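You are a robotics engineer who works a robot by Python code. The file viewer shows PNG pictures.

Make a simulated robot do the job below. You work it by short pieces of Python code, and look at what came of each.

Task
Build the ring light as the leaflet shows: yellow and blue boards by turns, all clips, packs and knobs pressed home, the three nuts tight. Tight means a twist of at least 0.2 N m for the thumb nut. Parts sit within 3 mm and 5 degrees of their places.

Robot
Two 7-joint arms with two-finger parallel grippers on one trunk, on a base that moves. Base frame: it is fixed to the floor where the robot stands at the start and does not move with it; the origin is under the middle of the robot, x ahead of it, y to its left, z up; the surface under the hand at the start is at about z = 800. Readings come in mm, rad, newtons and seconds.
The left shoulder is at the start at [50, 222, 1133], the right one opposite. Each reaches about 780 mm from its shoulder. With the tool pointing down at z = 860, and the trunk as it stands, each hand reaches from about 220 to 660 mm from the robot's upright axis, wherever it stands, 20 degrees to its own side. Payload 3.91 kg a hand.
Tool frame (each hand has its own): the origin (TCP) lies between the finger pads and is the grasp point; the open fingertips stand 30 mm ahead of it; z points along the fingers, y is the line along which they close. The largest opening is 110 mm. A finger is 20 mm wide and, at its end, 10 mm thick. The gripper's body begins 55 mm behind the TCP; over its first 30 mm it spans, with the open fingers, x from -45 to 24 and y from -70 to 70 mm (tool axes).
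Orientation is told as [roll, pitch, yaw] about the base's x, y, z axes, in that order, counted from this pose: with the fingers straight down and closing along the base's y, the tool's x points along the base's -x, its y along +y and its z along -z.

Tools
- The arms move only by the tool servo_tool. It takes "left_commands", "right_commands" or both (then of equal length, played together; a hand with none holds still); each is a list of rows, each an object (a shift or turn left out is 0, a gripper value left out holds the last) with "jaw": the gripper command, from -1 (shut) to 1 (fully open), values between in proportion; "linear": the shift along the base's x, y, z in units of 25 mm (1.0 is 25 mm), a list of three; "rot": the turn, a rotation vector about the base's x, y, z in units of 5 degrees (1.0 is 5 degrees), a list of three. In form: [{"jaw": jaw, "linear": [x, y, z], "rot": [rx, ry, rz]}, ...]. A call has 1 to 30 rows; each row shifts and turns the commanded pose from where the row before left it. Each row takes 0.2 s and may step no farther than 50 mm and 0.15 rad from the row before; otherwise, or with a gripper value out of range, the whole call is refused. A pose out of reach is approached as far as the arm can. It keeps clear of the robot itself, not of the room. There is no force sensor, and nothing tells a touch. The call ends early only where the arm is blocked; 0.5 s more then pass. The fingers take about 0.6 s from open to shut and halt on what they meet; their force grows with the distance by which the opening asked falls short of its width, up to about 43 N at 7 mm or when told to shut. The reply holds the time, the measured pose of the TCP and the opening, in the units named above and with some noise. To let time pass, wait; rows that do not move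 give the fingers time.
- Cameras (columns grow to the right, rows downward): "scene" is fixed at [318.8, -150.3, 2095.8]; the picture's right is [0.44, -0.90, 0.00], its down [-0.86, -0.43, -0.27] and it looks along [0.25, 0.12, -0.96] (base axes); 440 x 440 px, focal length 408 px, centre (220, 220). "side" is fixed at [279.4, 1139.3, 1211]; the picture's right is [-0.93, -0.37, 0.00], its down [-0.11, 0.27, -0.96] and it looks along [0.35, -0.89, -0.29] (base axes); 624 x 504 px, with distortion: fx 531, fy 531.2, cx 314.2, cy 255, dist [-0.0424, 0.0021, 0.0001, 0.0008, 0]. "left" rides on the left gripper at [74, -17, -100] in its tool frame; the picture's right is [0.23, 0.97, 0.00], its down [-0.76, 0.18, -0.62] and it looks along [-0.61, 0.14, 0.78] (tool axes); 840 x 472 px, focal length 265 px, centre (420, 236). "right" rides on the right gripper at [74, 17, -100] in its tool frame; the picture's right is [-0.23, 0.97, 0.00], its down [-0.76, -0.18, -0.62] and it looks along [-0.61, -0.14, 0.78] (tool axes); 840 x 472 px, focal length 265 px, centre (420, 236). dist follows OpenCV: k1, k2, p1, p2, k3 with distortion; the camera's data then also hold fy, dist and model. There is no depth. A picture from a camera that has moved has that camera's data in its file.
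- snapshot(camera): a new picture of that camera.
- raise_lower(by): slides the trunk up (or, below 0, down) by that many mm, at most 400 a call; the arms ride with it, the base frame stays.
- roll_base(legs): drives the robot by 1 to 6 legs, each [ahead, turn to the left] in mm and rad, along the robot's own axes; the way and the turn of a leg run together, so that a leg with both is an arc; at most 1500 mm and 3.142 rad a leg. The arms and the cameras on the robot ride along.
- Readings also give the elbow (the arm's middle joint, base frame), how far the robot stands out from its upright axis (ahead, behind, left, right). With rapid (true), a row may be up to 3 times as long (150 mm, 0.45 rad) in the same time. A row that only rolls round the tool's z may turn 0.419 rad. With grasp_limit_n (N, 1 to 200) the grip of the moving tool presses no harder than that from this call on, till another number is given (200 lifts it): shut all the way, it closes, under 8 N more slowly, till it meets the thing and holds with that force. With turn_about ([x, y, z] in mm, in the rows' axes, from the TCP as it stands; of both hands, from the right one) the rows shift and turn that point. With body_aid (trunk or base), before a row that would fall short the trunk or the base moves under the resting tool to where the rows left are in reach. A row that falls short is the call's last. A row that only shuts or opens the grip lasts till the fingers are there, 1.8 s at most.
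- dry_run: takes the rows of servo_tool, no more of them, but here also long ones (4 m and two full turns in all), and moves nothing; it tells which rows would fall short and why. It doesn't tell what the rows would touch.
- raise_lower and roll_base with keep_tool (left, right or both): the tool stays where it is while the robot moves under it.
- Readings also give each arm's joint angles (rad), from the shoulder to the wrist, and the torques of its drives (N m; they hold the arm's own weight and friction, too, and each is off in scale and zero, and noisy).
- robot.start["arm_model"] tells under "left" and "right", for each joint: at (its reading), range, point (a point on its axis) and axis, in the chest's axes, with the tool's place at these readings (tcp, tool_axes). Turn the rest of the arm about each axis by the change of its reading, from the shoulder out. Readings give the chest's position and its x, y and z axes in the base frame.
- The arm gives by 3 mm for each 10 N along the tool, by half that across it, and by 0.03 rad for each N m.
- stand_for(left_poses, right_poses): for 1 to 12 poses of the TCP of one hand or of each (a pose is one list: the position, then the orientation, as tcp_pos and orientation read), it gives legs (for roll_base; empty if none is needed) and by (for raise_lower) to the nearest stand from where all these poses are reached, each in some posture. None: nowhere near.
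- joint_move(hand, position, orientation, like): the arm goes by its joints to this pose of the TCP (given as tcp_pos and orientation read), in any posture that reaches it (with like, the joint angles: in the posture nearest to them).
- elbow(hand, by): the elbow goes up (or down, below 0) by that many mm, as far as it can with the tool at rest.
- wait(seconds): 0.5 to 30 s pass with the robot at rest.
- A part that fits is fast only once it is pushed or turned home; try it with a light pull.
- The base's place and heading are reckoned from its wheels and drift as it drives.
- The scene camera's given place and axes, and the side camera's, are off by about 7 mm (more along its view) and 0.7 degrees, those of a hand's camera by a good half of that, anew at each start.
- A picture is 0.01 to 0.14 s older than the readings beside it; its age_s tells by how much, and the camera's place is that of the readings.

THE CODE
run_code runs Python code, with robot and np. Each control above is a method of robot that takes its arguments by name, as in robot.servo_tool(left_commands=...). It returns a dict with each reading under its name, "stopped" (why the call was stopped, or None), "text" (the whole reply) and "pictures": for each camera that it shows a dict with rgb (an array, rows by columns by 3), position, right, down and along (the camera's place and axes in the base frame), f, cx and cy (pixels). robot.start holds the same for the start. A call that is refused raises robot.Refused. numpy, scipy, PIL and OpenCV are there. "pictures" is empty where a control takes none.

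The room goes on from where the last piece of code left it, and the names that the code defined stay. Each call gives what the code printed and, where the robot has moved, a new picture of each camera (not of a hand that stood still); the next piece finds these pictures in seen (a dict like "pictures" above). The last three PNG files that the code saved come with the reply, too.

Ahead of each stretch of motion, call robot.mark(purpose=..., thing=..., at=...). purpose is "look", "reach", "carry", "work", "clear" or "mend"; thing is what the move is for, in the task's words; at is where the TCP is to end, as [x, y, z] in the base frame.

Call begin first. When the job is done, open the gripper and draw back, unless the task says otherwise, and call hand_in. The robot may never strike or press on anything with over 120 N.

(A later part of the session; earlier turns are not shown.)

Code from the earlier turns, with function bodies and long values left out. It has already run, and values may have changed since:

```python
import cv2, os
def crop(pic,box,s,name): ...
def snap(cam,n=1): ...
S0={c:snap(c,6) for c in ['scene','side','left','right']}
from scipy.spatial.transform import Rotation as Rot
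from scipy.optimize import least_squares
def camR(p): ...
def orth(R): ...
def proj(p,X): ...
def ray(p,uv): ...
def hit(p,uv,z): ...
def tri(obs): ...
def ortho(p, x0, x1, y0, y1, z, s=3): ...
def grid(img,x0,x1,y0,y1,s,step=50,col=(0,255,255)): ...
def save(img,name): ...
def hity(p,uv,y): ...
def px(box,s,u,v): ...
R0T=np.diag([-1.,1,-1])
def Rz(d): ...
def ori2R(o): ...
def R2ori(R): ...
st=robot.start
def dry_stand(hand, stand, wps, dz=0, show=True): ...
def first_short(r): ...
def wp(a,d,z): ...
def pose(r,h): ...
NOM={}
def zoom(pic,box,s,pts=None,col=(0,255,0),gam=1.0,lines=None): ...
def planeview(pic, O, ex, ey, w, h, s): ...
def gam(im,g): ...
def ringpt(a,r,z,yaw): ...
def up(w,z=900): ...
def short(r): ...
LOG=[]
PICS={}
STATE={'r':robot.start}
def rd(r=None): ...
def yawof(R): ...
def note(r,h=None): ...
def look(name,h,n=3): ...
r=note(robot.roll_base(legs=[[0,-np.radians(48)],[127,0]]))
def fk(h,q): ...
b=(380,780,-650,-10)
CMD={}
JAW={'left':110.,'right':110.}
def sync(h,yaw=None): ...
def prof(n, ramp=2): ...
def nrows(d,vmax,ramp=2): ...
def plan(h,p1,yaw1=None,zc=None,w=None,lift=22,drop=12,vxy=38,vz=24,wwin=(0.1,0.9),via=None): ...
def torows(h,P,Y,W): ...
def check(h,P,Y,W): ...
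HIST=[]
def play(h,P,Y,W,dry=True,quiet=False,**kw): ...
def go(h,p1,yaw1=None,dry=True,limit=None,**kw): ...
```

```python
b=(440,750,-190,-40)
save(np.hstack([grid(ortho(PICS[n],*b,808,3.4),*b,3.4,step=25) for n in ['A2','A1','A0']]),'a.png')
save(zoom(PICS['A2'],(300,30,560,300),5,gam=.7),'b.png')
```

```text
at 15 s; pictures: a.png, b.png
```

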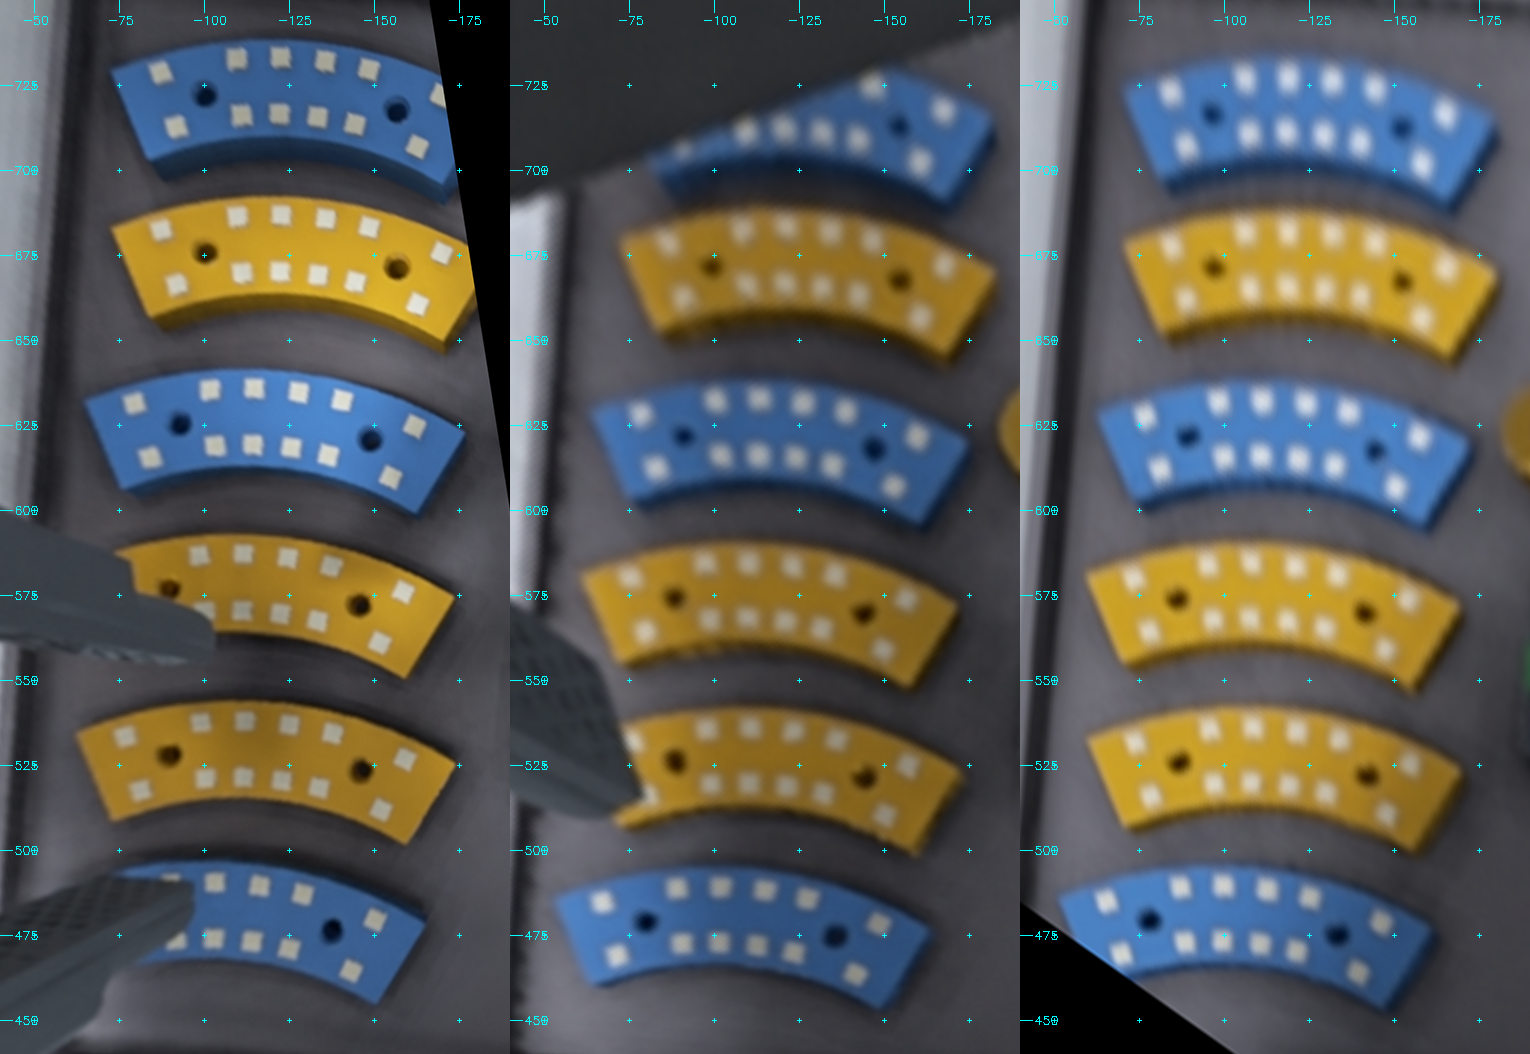

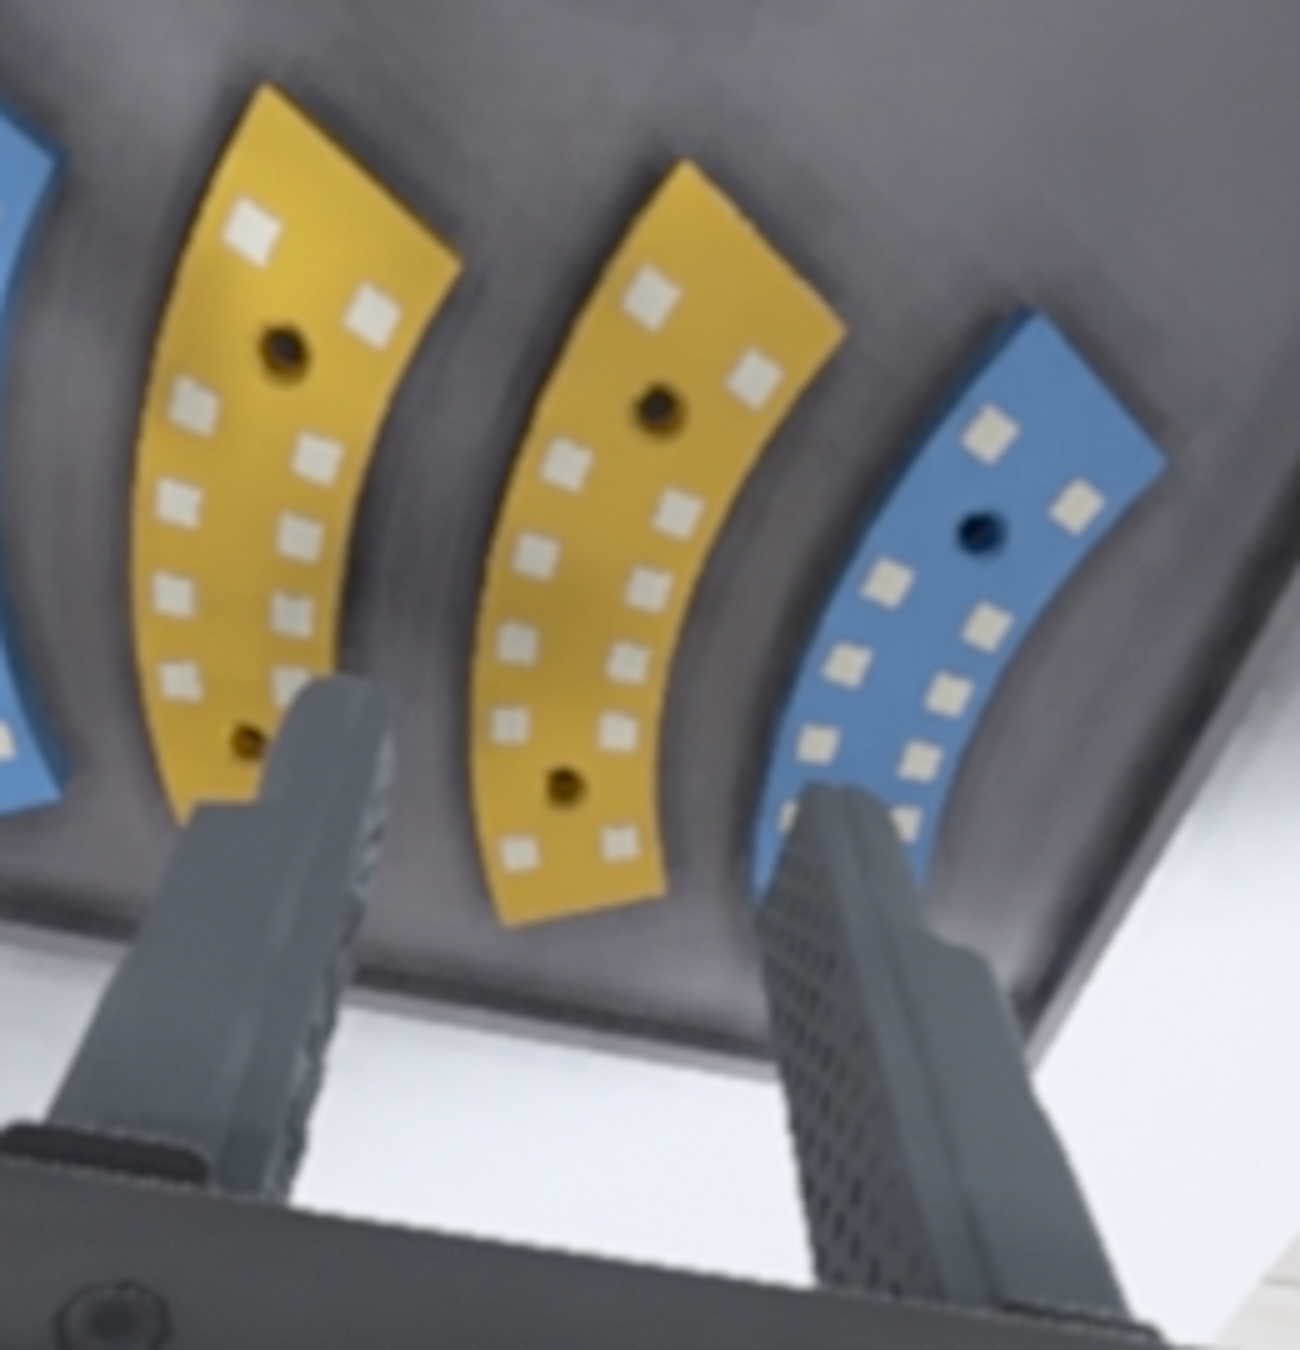

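```python
from scipy import ndimage as ndi
NOM={'left':(np.array([74.,-17,-100]),orth(np.array([[.2280,.9737,0],[-.7621,.1785,-.6224],[-.6060,.1419,.7827]]).T)),
     'right':(np.array([74.,17,-100]),orth(np.array([[-.2280,.9737,0],[-.7621,-.1785,-.6224],[-.6060,-.1419,.7827]]).T))}
HE={'left':np.zeros(6),'right':np.zeros(6)}   # mount correction: mm (tool axes), mrad (tool axes)
def rv(v): return Rot.from_rotvec(np.array(v)/1000.).as_matrix()
def toolest(pic):
    # mean of the two independent noisy statements of the tool pose
    h=pic['hand']; Rc=orth(camR(pic))@NOM[h][1].T
    Rm=orth(Rc+pic['R']); pc=pic['position']-Rm@NOM[h][0]
    return .6*pic['tcp']+.4*pc, Rm
def mkcam(pic,p,R,he):
    h=pic['hand']; Rc=R@rv(he[3:])@NOM[h][1]
    return dict(position=p+R@(NOM[h][0]+he[:3]),right=Rc[:,0],down=Rc[:,1],along=Rc[:,2],f=pic['f'],cx=pic['cx'],cy=pic['cy'],rgb=pic['rgb'],tcp=p,R=R,w=pic['w'],hand=h)
def cam(name,d=None,he=None):
    pic=PICS[name]
    if 'te' not in pic: pic['te']=toolest(pic)
    p,R=pic['te']; d=pic.get('d',np.zeros(6)) if d is None else d
    return mkcam(pic,p+d[:3],rv(d[3:])@R,HE[pic['hand']] if he is None else he)
def gripmask(c,grow=3):
    m=np.zeros(c['rgb'].shape[:2],np.uint8); w=c['w']/2
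    def box(xs,ys,zs):
        q=proj(c,np.array([c['tcp']+c['R']@np.array([x,y,z]) for x in xs for y in ys for z in zs]))
        cv2.fillConvexPoly(m,cv2.convexHull(np.round(q-.5).astype(np.int32)),1)
    for s in (-1,1):
        box((-10,10),(s*w,s*(w+10)),(-50,30)); box((-10,10),(s*w,s*(w+16)),(-50,3)); box((-14,14),(s*w,s*(w+20)),(-55,-42))
    poly=np.array([(0,440),(100,330),(120,318),(190,246),(612,308),(676,386),(780,472),(0,472)])
    if c['hand']=='right': poly=np.array([(110,472),(172,384),(218,308),(625,248),(688,322),(840,472)])
    cv2.fillPoly(m,[poly.astype(np.int32)],1)
    return cv2.dilate(m,np.ones((2*grow+1,2*grow+1),np.uint8))>0
def inimg(c,uv,mask=None,b=4):
    H,W=c['rgb'].shape[:2]; ok=(uv[:,0]>b)&(uv[:,0]<W-b)&(uv[:,1]>b)&(uv[:,1]<H-b)
    if mask is not None: ok&=~mask[np.clip(uv[:,1].astype(int),0,H-1),np.clip(uv[:,0].astype(int),0,W-1)]
    return ok
BM=np.array([104.,8.2,3.5,10.5,22.5])  # mid radius, row offset, three angles
def leds(bm=None):
    bm=BM if bm is None else bm; out=[]
    for r in (bm[0]-bm[1],bm[0]+bm[1]):
        for a in (-bm[4],-bm[3],-bm[2],bm[2],bm[3],bm[4]):
            out.append([r*np.cos(np.radians(a))-bm[0],r*np.sin(np.radians(a)),0])
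    return np.array(out)
def place(pts,x,y,z,a): return pts@Rz(a).T+[x,y,z]
def blobs(c):
    g=c['rgb'].astype(float).min(2); bg=ndi.grey_opening(ndi.gaussian_filter(g,.7),size=(15,15)); d=ndi.gaussian_filter(g,.7)-bg
    mx=ndi.maximum_filter(d,9); lab,n=ndi.label((d>.5*mx)&(mx>35)); out=[]
    for i,sl in enumerate(ndi.find_objects(lab)):
        m=lab[sl]==i+1
        if 3<=m.sum()<=260 and max(m.shape)<22:
            wv=(d[sl]-.4*d[sl][m].max())*m; yy,xx=np.mgrid[sl]; out.append([(xx*wv).sum()/wv.sum()+.5,(yy*wv).sum()/wv.sum()+.5])
    return np.array(out)
def match(c,X,tol,B=None,shift=True):
    B=blobs(c) if B is None else B; uv=proj(c,X); ok=inimg(c,uv,gripmask(c,6),7); off=np.zeros(2)
    if ok.sum()<2: return np.zeros(0,int),np.zeros((0,2))
    if shift:
        best=(-1,None)
        for dx in np.arange(-tol,tol+.1,1):
            for dy in np.arange(-tol,tol+.1,1):
                D=np.linalg.norm((uv[ok]+[dx,dy])[:,None]-B[None],axis=2).min(1); s=np.exp(-D**2/4).sum()
                if s>best[0]: best=(s,np.array([dx,dy]))
        off=best[1]; tol=2.8
    D=np.linalg.norm((uv+off)[:,None]-B[None],axis=2); j=D.argmin(1); ok&=D.min(1)<tol
    return np.where(ok)[0],B[j[ok]]
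def edges(c,X,T,k=4,sign=0,mask=None,chan=None,minval=3):
    # X points, T tangents; returns index, image point, normal
    uv=proj(c,X); t=proj(c,X+.1*T)-uv; t/=np.linalg.norm(t,axis=1)[:,None]; n=np.stack([t[:,1],-t[:,0]],1)
    ok=inimg(c,uv,mask,k+2); s=np.arange(-k-1,k+1.01,.25); img=c['rgb'].astype(np.float32) if chan is None else chan.astype(np.float32)
    pr=0
    for a in (-1,0,1):
        q=(uv[:,None]+n[:,None]*s[None,:,None]+a*t[:,None]-.5).astype(np.float32); pr=pr+cv2.remap(img,q[...,0],q[...,1],cv2.INTER_CUBIC,borderMode=cv2.BORDER_REPLICATE)/3
    if pr.ndim==2: pr=pr[...,None]
    g=ndi.gaussian_filter1d(pr,2,axis=1,order=1)*4
    g=np.sqrt((g**2).mean(2)) if np.isscalar(sign) and sign==0 else g.mean(2)*np.reshape(sign,(-1,1))
    j=g[:,4:-4].argmax(1)+4; i=np.arange(len(X)); a,b,d=g[i,j-1],g[i,j],g[i,j+1]
    ok&=(b>minval)&(b>=a)&(b>=d); off=s[j]+.25*np.clip((a-d)/(2*(a-2*b+d)-1e-9),-1,1)
    return i[ok],(uv+n*off[:,None])[ok],n[ok]
def fingerlines(w):
    X=[];T=[]
    for s in(-1,1):
        for z in np.arange(-10,26,3): X.append([-10,s*w/2,z]);T.append([0,0,1])
        for x in np.arange(-7,8,2): X.append([x,s*w/2,30]);T.append([1,0,0])
        for y in (2,3,4): X.append([10,s*(w/2+y),30]);T.append([0,1,0])
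    return np.array(X,float),np.array(T,float)
BP={'b1':[481,-107,-4.5],'y1':[528,-116,-4.3],'y2':[577,-115,-4.3],'b2':[624,-118,-4.5],'y3':[673,-126,-4.3],'b3':[719,-126,-4.5]}
names=['A0','A1','A2']; obs=[]
for n in names:
    c=cam(n); B=blobs(c)
    for k,v in BP.items():
        i,uv=match(c,place(leds(),v[0],v[1],809,v[2]),{'A0':4,'A1':5,'A2':7}[n],B); obs.append((n,k,i,uv)); print(n,k,len(i),end='; ')
ZB=809.
def unpack(x): return x[:6],{n:x[6+6*i:12+6*i] for i,n in enumerate(names)},x[6+6*len(names):]
def res(x,fobs=()):
    he,ds,y=unpack(x); bm=y[:5]; zb=y[5]; bp={k:y[6+3*i:9+3*i] for i,k in enumerate(BP)}; r=[]; cs={n:cam(n,ds[n],he) for n in names}
    for n,k,i,uv in obs:
        if len(i): r.append(((proj(cs[n],place(leds(bm)[i],bp[k][0],bp[k][1],zb,bp[k][2]))-uv)/.25).ravel())
    for n,X,uv,nn in fobs:
        c=cs[n]; r.append(((proj(c,c['tcp']+X@c['R'].T)-uv)*nn).sum(1)/1.5)
    for n in names: r.append(ds[n]/[.5,.5,.5,1.5,1.5,1.5])
    r.append(he/[3,3,3,6,6,6]); return np.concatenate(r)
x=np.r_[np.zeros(6+6*len(names)),BM,ZB,np.ravel(list(BP.values()))]
s=least_squares(res,x,loss='soft_l1'); he,ds,y=unpack(s.x); print('\nhe',he,'rms',np.sqrt(np.mean(s.fun**2)),ds,y)
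print('sd',np.sqrt(np.diag(np.linalg.inv(s.jac.T@s.jac)))[[0,1,2,3,4,5,24,25,26,27,28,29]])
ims=[]
for n in names:
    c=cam(n,ds[n],he); X,T=fingerlines(c['w']); ims.append(zoom(c,(240,130,600,290),3.5,proj(c,c['tcp']+X@c['R'].T),gam=.7))
save(np.vstack(ims),'a.png')
```

```text
A0 b1 10; A0 y1 12; A0 y2 12; A0 b2 12; A0 y3 11; A0 b3 12; A1 b1 12; A1 y1 10; A1 y2 12; A1 b2 12; A1 y3 12; A1 b3 3; A2 b1 7; A2 y1 12; A2 y2 9; A2 b2 11; A2 y3 4; A2 b3 1; 
he [-2.88  1.09  0.04 -1.13  0.63  4.5 ] rms 2.29828112718931 {'A0': array([ 0.16,  0.1 ,  0.01,  0.73, -0.61,  0.45]), 'A1': array([-0.06, -0.37,  0.16, -0.37,  0.14, -0.65]), 'A2': array([-0.09,  0.22, -0.17,  0.25, -0.58, -0.07])} [ 106.74    8.14    3.21    9.56   20.58  810.93  483.1  -107.69   -4.71  529.46 -116.49   -4.84  577.53 -116.27   -4.78  625.17 -119.58   -4.85  674.84
 -127.61   -4.91  719.29 -127.44   -4.42]
sd [0.89 0.86 3.   1.66 1.84 6.51 0.9  0.04 0.03 0.07 0.15 3.22]
at 15 s; pictures: a.png
```

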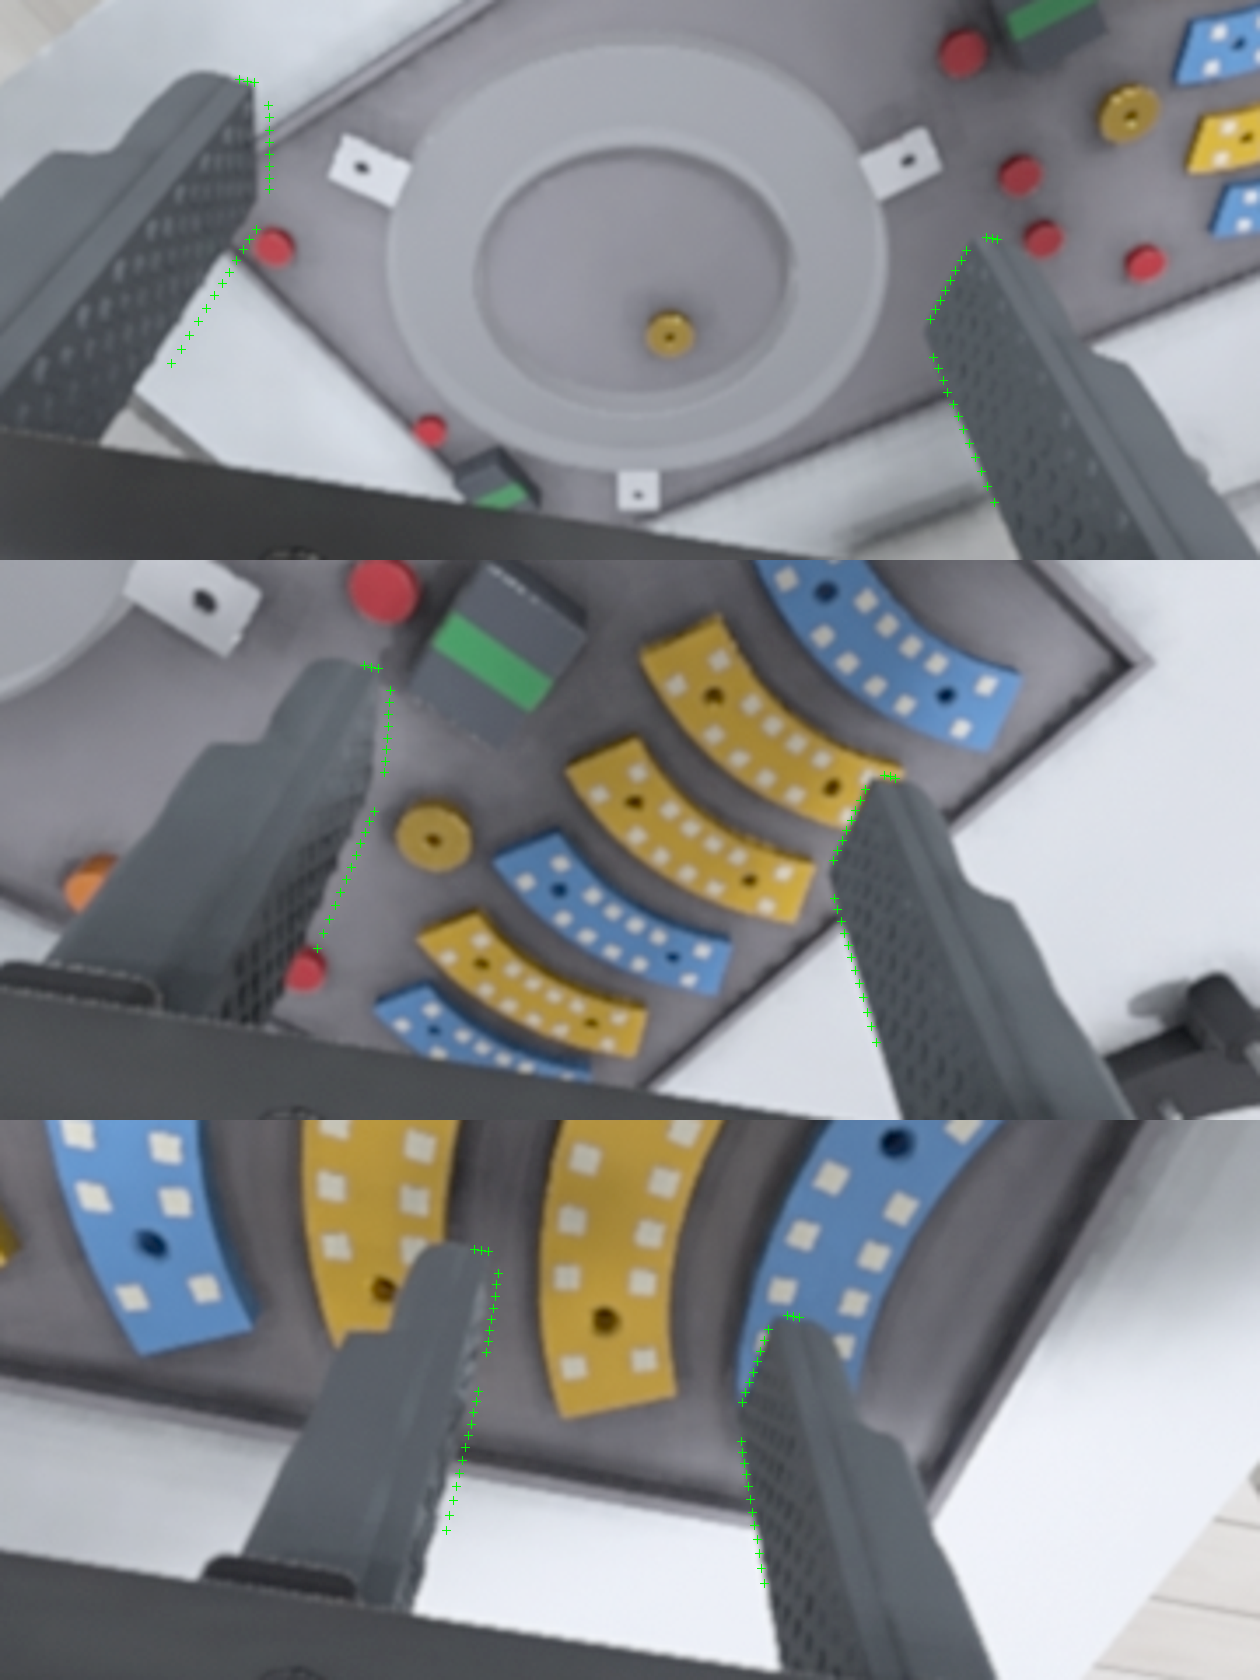

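```python
def unpack(x): return x[:6],{n:x[6+6*i:12+6*i] for i,n in enumerate(names)},x[6+6*len(names):-2],x[-2:]
def res(x,fobs=()):
    he,ds,y,fz=unpack(x); bm=y[:5]; zb=y[5]; bp={k:y[6+3*i:9+3*i] for i,k in enumerate(BP)}; r=[]; cs={n:cam(n,ds[n],he) for n in names}
    for n,k,i,uv in obs:
        if len(i): r.append(((proj(cs[n],place(leds(bm)[i],bp[k][0],bp[k][1],zb,bp[k][2]))-uv)/.2).ravel())
    for n,X,uv,nn in fobs:
        c=cs[n]; X=X+np.sign(X)*[fz[1],fz[0],0]; r.append(((proj(c,c['tcp']+X@c['R'].T)-uv)*nn).sum(1)/.8)
    for n in names: r.append(ds[n]/[.5,.5,.5,1.5,1.5,1.5])
    r.append(he/[3,3,3,6,6,6]); r.append(fz/[.5,.3]); return np.concatenate(r)
x=np.r_[s.x,0,0]
for it in range(2):
    he,ds,y,fz=unpack(x); obs=[];fobs=[]
    for n in names:
        c=cam(n,ds[n],he); B=blobs(c)
        for j,k in enumerate(BP):
            v=y[6+3*j:9+3*j]; i,uv=match(c,place(leds(y[:5]),v[0],v[1],y[5],v[2]),1.2,B,False); obs.append((n,k,i,uv))
        X,T=fingerlines(c['w']); i,uv,nn=edges(c,c['tcp']+X@c['R'].T,T@c['R'].T,4 if it==0 else 2); fobs.append((n,X[i],uv,nn))
    s2=least_squares(res,x,loss='soft_l1',args=(fobs,)); x=s2.x
he,ds,y,fz=unpack(x); print('he',he,'rms',np.sqrt(np.mean(s2.fun**2)),sum(len(o[2]) for o in obs),ds,y,fz)
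print('sd',np.sqrt(np.diag(np.linalg.inv(s2.jac.T@s2.jac)))[[0,1,2,3,4,5,24,25,26,27,28,29]])
HE['left']=he.copy(); BM=y[:5].copy(); ZB=y[5]
for n in names: PICS[n]['d']=ds[n].copy()
for j,k in enumerate(BP): BP[k]=y[6+3*j:9+3*j].copy()
c=cam('A2'); print(c['tcp'],yawof(c['R']))
def boardview(c,b,z,s=10,w=130,h=70):
    R=Rz(b[2]); im=planeview(c,[b[0],b[1],z],R@[0,-1,0],R@[-1,0,0],w,h,s).copy()
    for u in range(-60,61,10):
        for v in range(-30,31,5): cv2.drawMarker(im,(int((u+w/2)*s),int((v+h/2)*s)),(0,255,0) if (u and v) else (255,0,0),0,5,1)
    return im
save(np.vstack([boardview(c,BP['y1'],ZB),boardview(c,BP['y3'],ZB)]),'a.png')
# tray floor and table heights
cA0,cA1=cam('A0'),cam('A1')
save(np.hstack([zoom(cA1,(530,130,590,190),8),zoom(c,(480,220,540,280),8),zoom(cA0,(635,155,695,215),8)]),'b.png')
```

```text
he [-3.23  1.17  0.56 -3.22 -0.08 -2.32] rms 0.5826481584368327 195 {'A0': array([-0.12,  0.03, -0.32, -0.17, -0.06, -0.17]), 'A1': array([-0.03, -0.71,  0.18, -1.82,  0.02, -0.47]), 'A2': array([ 0.16,  0.57,  0.1 ,  0.38, -0.38,  0.91])} [ 106.7     8.1     3.2     9.54   20.55  811.09  482.42 -107.34   -4.33  528.79 -115.8    -4.42  576.77 -115.25   -4.37  624.3  -118.21   -4.42  673.83
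 -125.84   -4.49  718.97 -125.56   -4.38] [ 0.71 -0.38]
sd [0.3  0.26 0.44 1.18 1.35 2.   0.58 0.03 0.02 0.04 0.09 0.94]
[ 527.66 -113.73  893.84] 85.90165938311729
at 15 s; pictures: a.png, b.png
```

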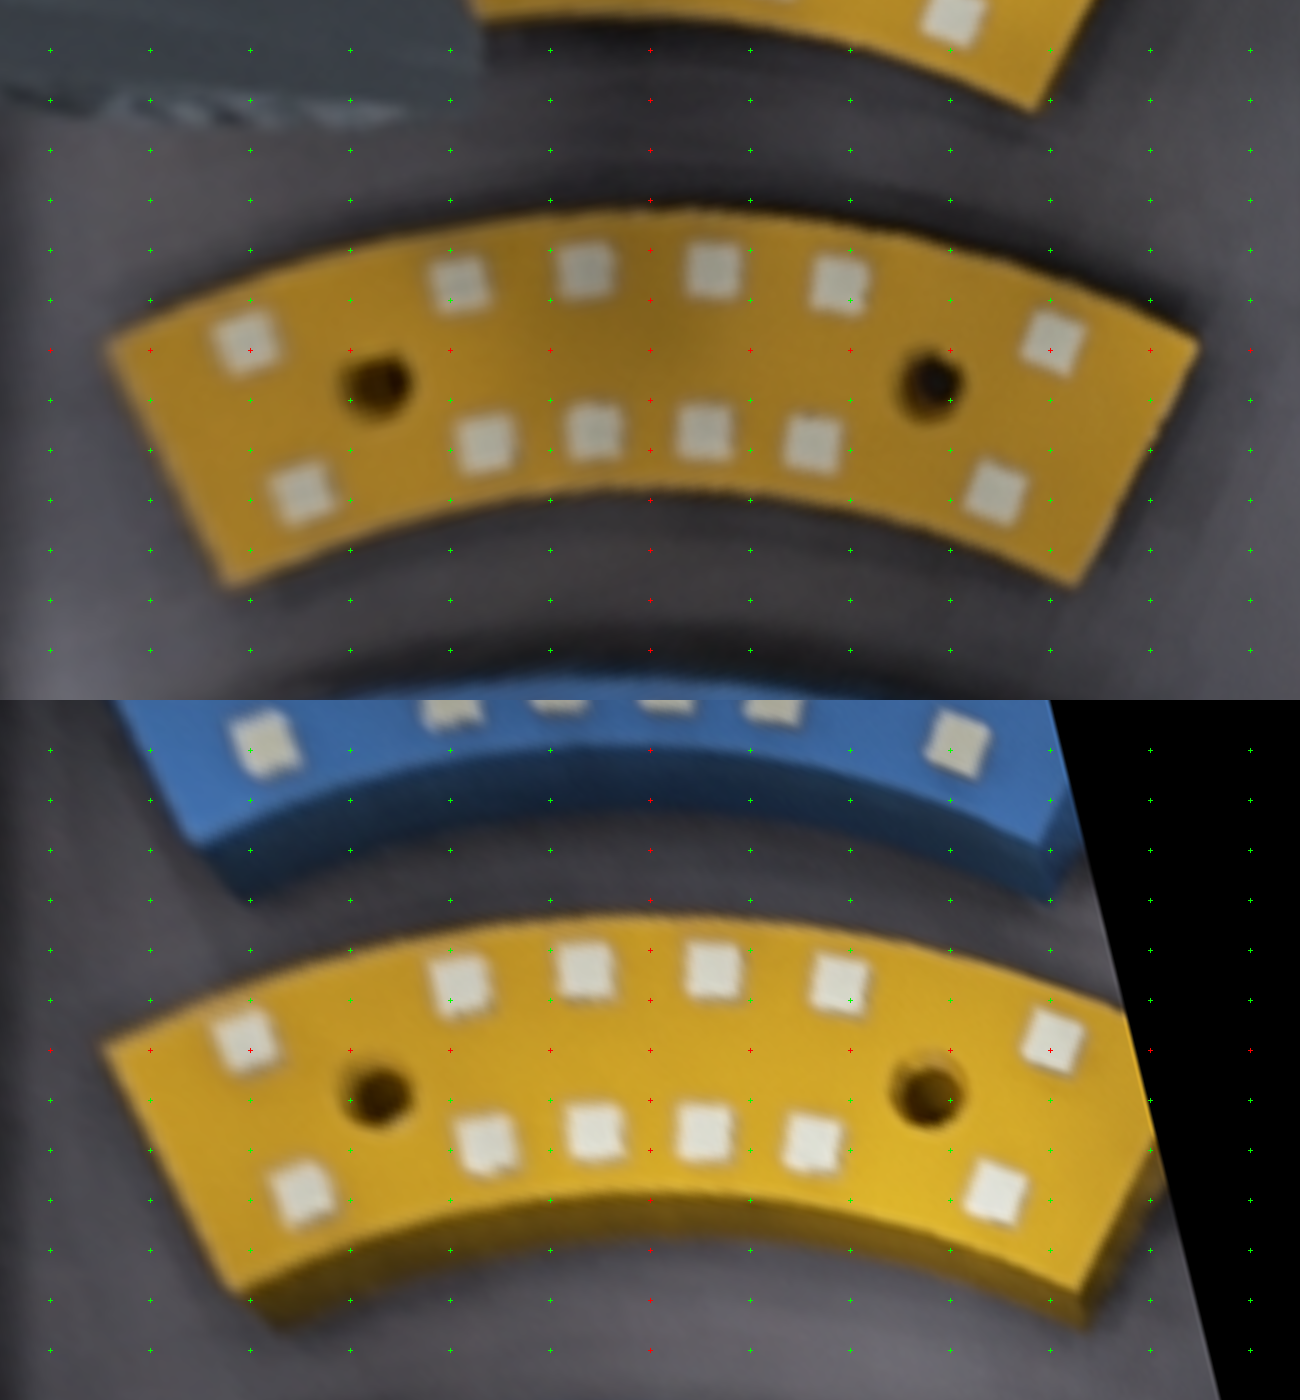

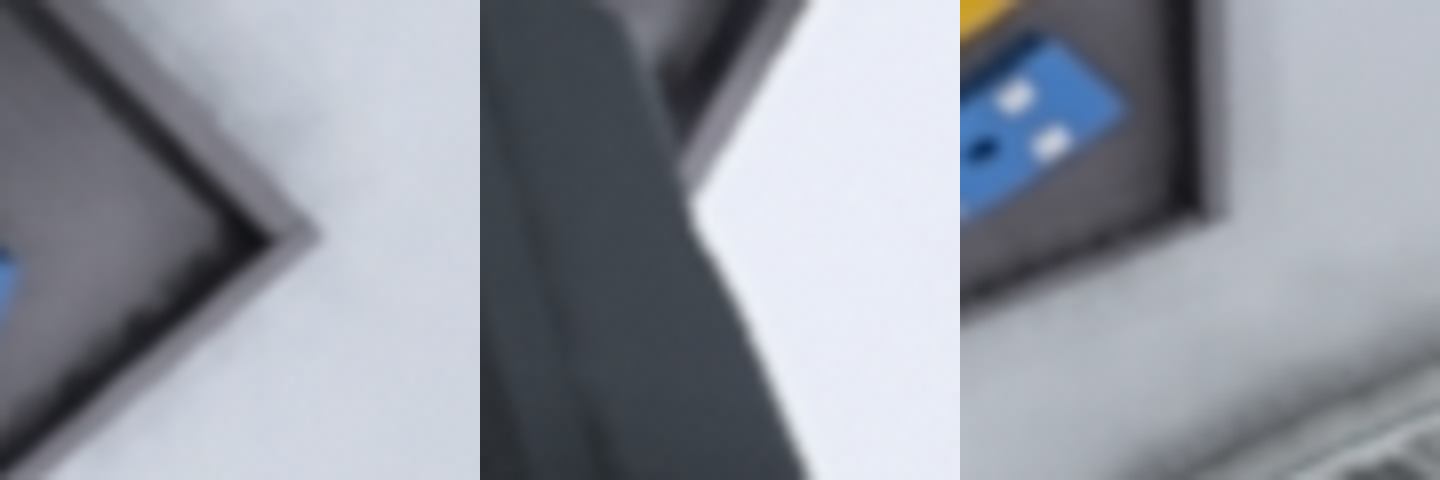

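```python
OFF={'left':np.array([.66,1.27,-1.16,-.1]),'right':np.zeros(4)}   # true minus commanded (x,y,z,yaw)
def tgt(h,p,yaw): return np.array(p,float)-OFF[h][:3], yaw-OFF[h][3]
def move(h,p,yaw,**kw):
    p,y=tgt(h,p,yaw); return go(h,p,y,**kw)
def line(h,p1,yaw1=None,v=15,w=None,ramp=2,true=True,**kw):
    if yaw1 is None: yaw1=CMD[h]['yaw']+(OFF[h][3] if true else 0)
    if true: p1,yaw1=tgt(h,p1,yaw1)
    p0=CMD[h]['p'];y0=CMD[h]['yaw']; p1=np.array(p1,float); n=max(nrows(np.linalg.norm(p1-p0),v,ramp),nrows(yaw1-y0,8.4,ramp)); s=prof(n,ramp)
    return play(h,p0+(p1-p0)*s[:,None],y0+(yaw1-y0)*s,np.full(n,JAW[h] if w is None else w),**kw)
def grip(h,w,limit=None):
    k={} if limit is None else {'grasp_limit_n':limit}
    return play(h,[CMD[h]['p']],[CMD[h]['yaw']],[w],dry=False,**k)
def down(h,p,yaw,w=None,v=16,**kw):
    # sideways correction is finished in the upper part of the descent
    p1,y1=tgt(h,p,yaw); p0=CMD[h]['p'];y0=CMD[h]['yaw']; n=max(2,nrows(p1[2]-p0[2],v,2)); s=prof(n,2); u=np.clip(s/.55,0,1)
    P=p0+(p1-p0)*np.stack([u,u,s],1)
    return play(h,P,y0+(y1-y0)*u,np.full(n,JAW[h] if w is None else w),**kw)
b=BP['y1']
down('left',[b[0],b[1],834.8],b[2]+90,w=38)
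look('A3','left',1)
grip('left',0,limit=28)
look('A4','left',2)
save(np.hstack([zoom(PICS[n],(320,60,520,290),3.6,gam=.7) for n in ('A3','A4')]),'a.png')
```

```text
left t=16.3 n=6 cmd [ 528.13 -117.07  835.96] 85.7 err [ 2.07  0.37 -0.46] mrad [-3.  0.  1.] w 37.7 q [ 1.49  1.37 -1.89  2.17 -1.82  1.25  0.05] elb z 1119.0
A3 cam rel [  73.65  -16.83 -101.58] rot dev mrad [-1.11 -2.13 -1.3 ]
left t=17.1 n=1 cmd [ 528.13 -117.07  835.96] 85.7 err [ 1.67  0.17 -0.16] mrad [-0. -3.  3.] w 26.7 q [ 1.49  1.37 -1.89  2.18 -1.83  1.25  0.05] elb z 1122.8
A4 cam rel [  72.8   -16.74 -100.55] rot dev mrad [-1.18 -0.77  0.89]
at 17 s; pictures: scene, left, side, a.png
```

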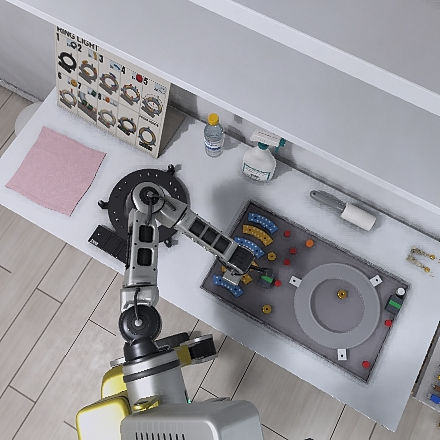

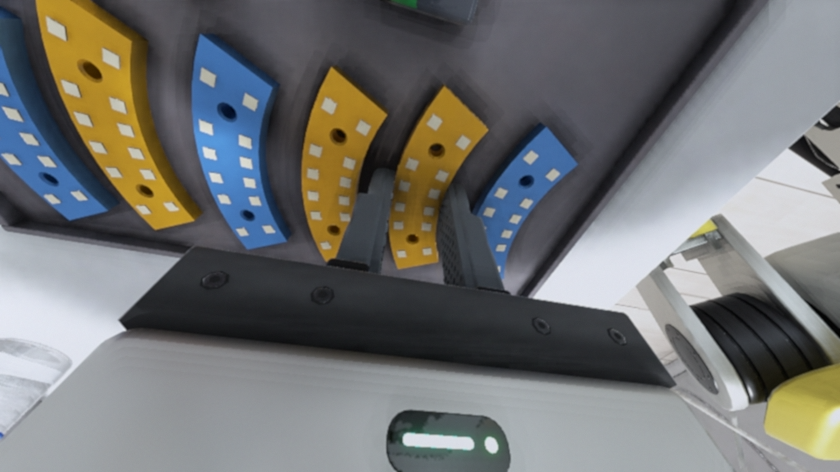

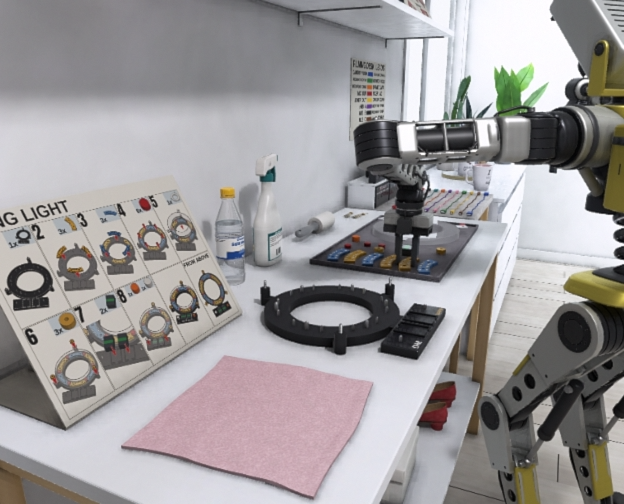

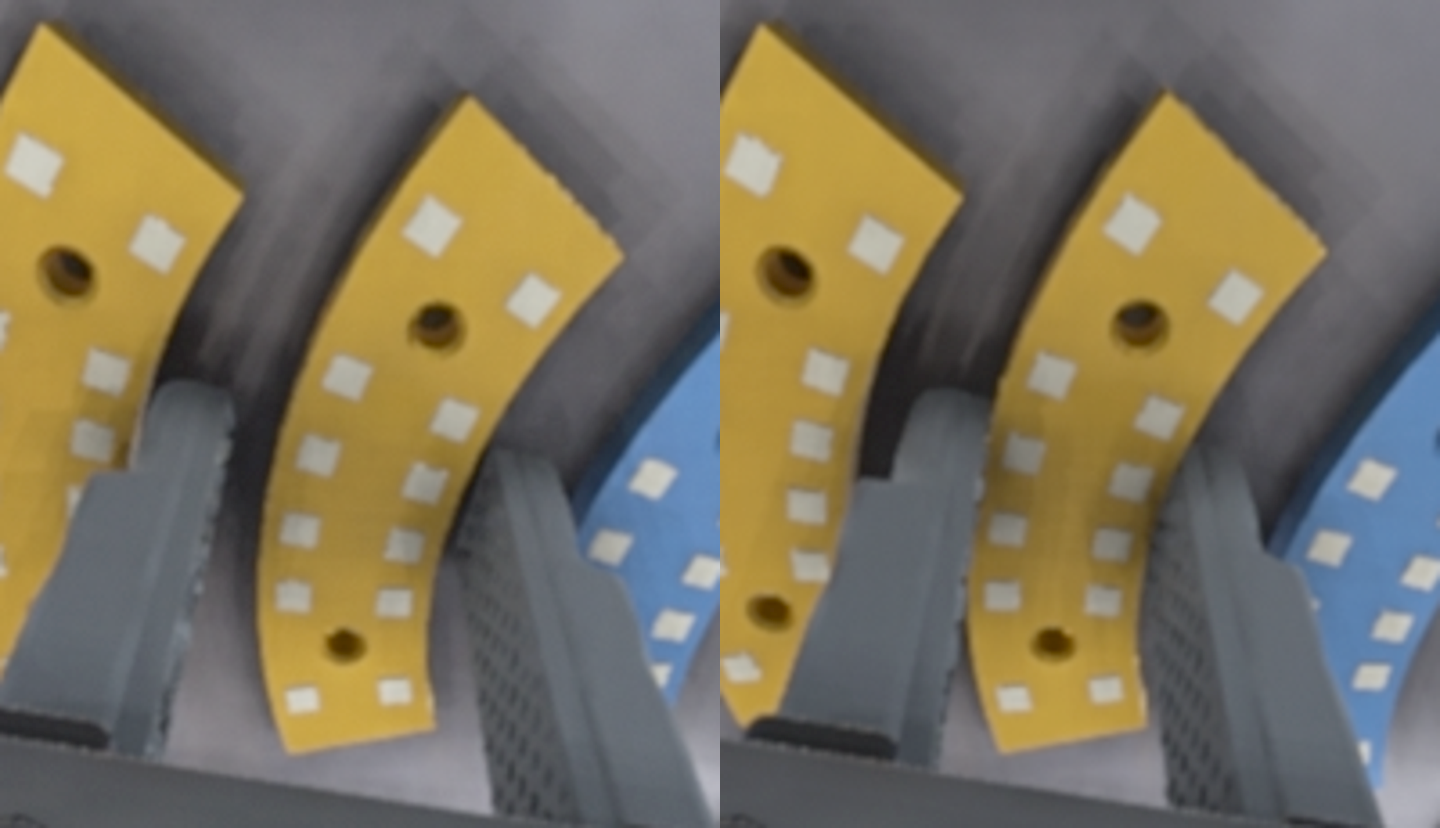

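```python
def fit_held(name,pts0=None,init=None,show=True):
    # board pose in the tool frame
    c=cam(name); B=blobs(c); x=np.array([0,0,24.,0,0,0]) if init is None else np.array(init,float)
    def X(x,L): return (L@RB.T)@rv(x[3:]).T+x[:3]
    best=None
    for sgn in ([HELD['sgn']]):
        RB=np.array([[0,-sgn,0],[-sgn,0,0],[0,0,-1.]])
        L=leds()
        for it in range(3):
            uv=proj(c,c['tcp']+X(x,L)@c['R'].T)
            off=np.zeros(2)
            if it==0:
                bs=-1
                for dx in range(-7,8):
                    for dy in range(-7,8):
                        D=np.linalg.norm((uv+[dx,dy])[:,None]-B[None],axis=2).min(1); s=np.exp(-D**2/4).sum()
                        if s>bs: bs=s; off=np.array([dx,dy])
            D=np.linalg.norm((uv+off)[:,None]-B[None],axis=2); j=D.argmin(1); ok=D.min(1)<(3.5 if it==0 else 1.2)
            f=lambda x: np.r_[((proj(c,c['tcp']+X(x,L[ok])@c['R'].T)-B[j[ok]])/.15).ravel(),x[3:5]/15]
            s=least_squares(f,x,loss='soft_l1'); x=s.x
    if show: print(name,'held',x,'n',ok.sum(),'rms px',.15*np.sqrt(np.mean(s.fun**2)),'sd',np.sqrt(np.diag(np.linalg.inv(s.jac.T@s.jac))))
    HELD['x']=x; HELD['R']=rv(x[3:])@RB
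    return x
HELD={'sgn':1}
fit_held('A3'); fit_held('A4')
robot.mark(purpose='carry',thing='yellow board',at=[638,153,845])
move('left',[610,95,915],40,zc=915,drop=0,lift=15)
look('B0','left',3); fit_held('B0');
```

```text
A3 held [-0.58  1.69 23.55  3.89 -9.42  5.4 ] n 12 rms px 0.21749890711015782 sd [0.15 0.06 0.31 6.64 4.91 1.56]
A4 held [ -0.98  -0.21  23.86   1.11 -10.62  -5.25] n 12 rms px 0.2393403479948894 sd [0.16 0.06 0.33 6.9  5.13 1.37]
left t=19.6 n=10 cmd [609.34  93.73 916.16] 40.1 err [-0.34  1.07 -0.86] mrad [ 2. -2. -3.] w 26.7 q [ 1.71  2.06 -1.76  2.04 -1.66  1.54 -1.61] elb z 1114.7
B0 cam rel [  72.91  -18.13 -100.62] rot dev mrad [-0.23 -1.84 -1.21]
B0 held [ -1.07  -0.17  24.06   5.71 -15.01  -1.8 ] n 12 rms px 0.3286577032793974 sd [0.17 0.06 0.34 7.66 5.32 1.61]
at 20 s; pictures: scene, left, side
```

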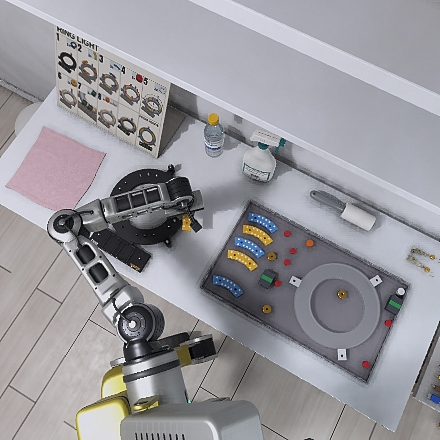

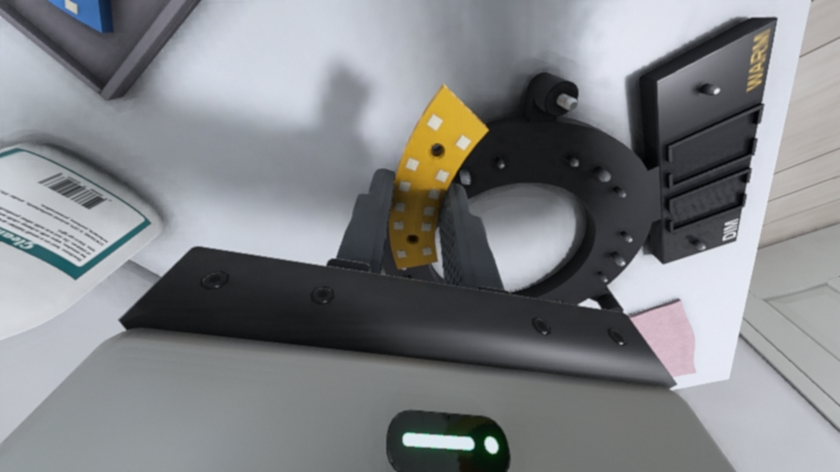

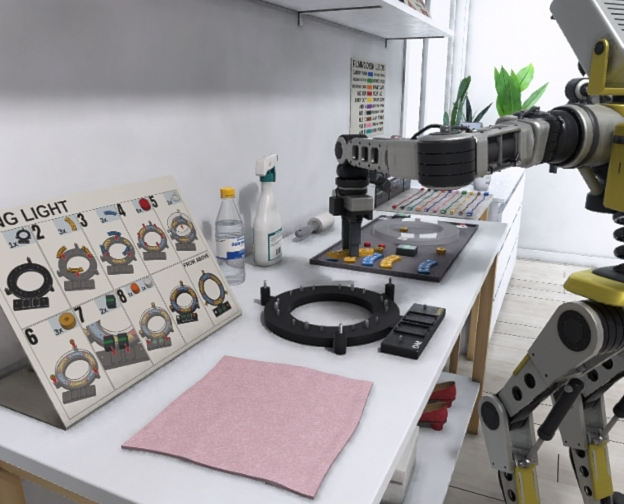

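```python
save(zoom(PICS['B0'],(440,0,800,330),4,gam=.55),'a.png')
b=(380,780,80,420)
save(gam(grid(ortho(cam('B0'),*b,813,3.4),*b,3.4,step=25),.6),'b.png')
```

```text
at 20 s; pictures: a.png, b.png
```

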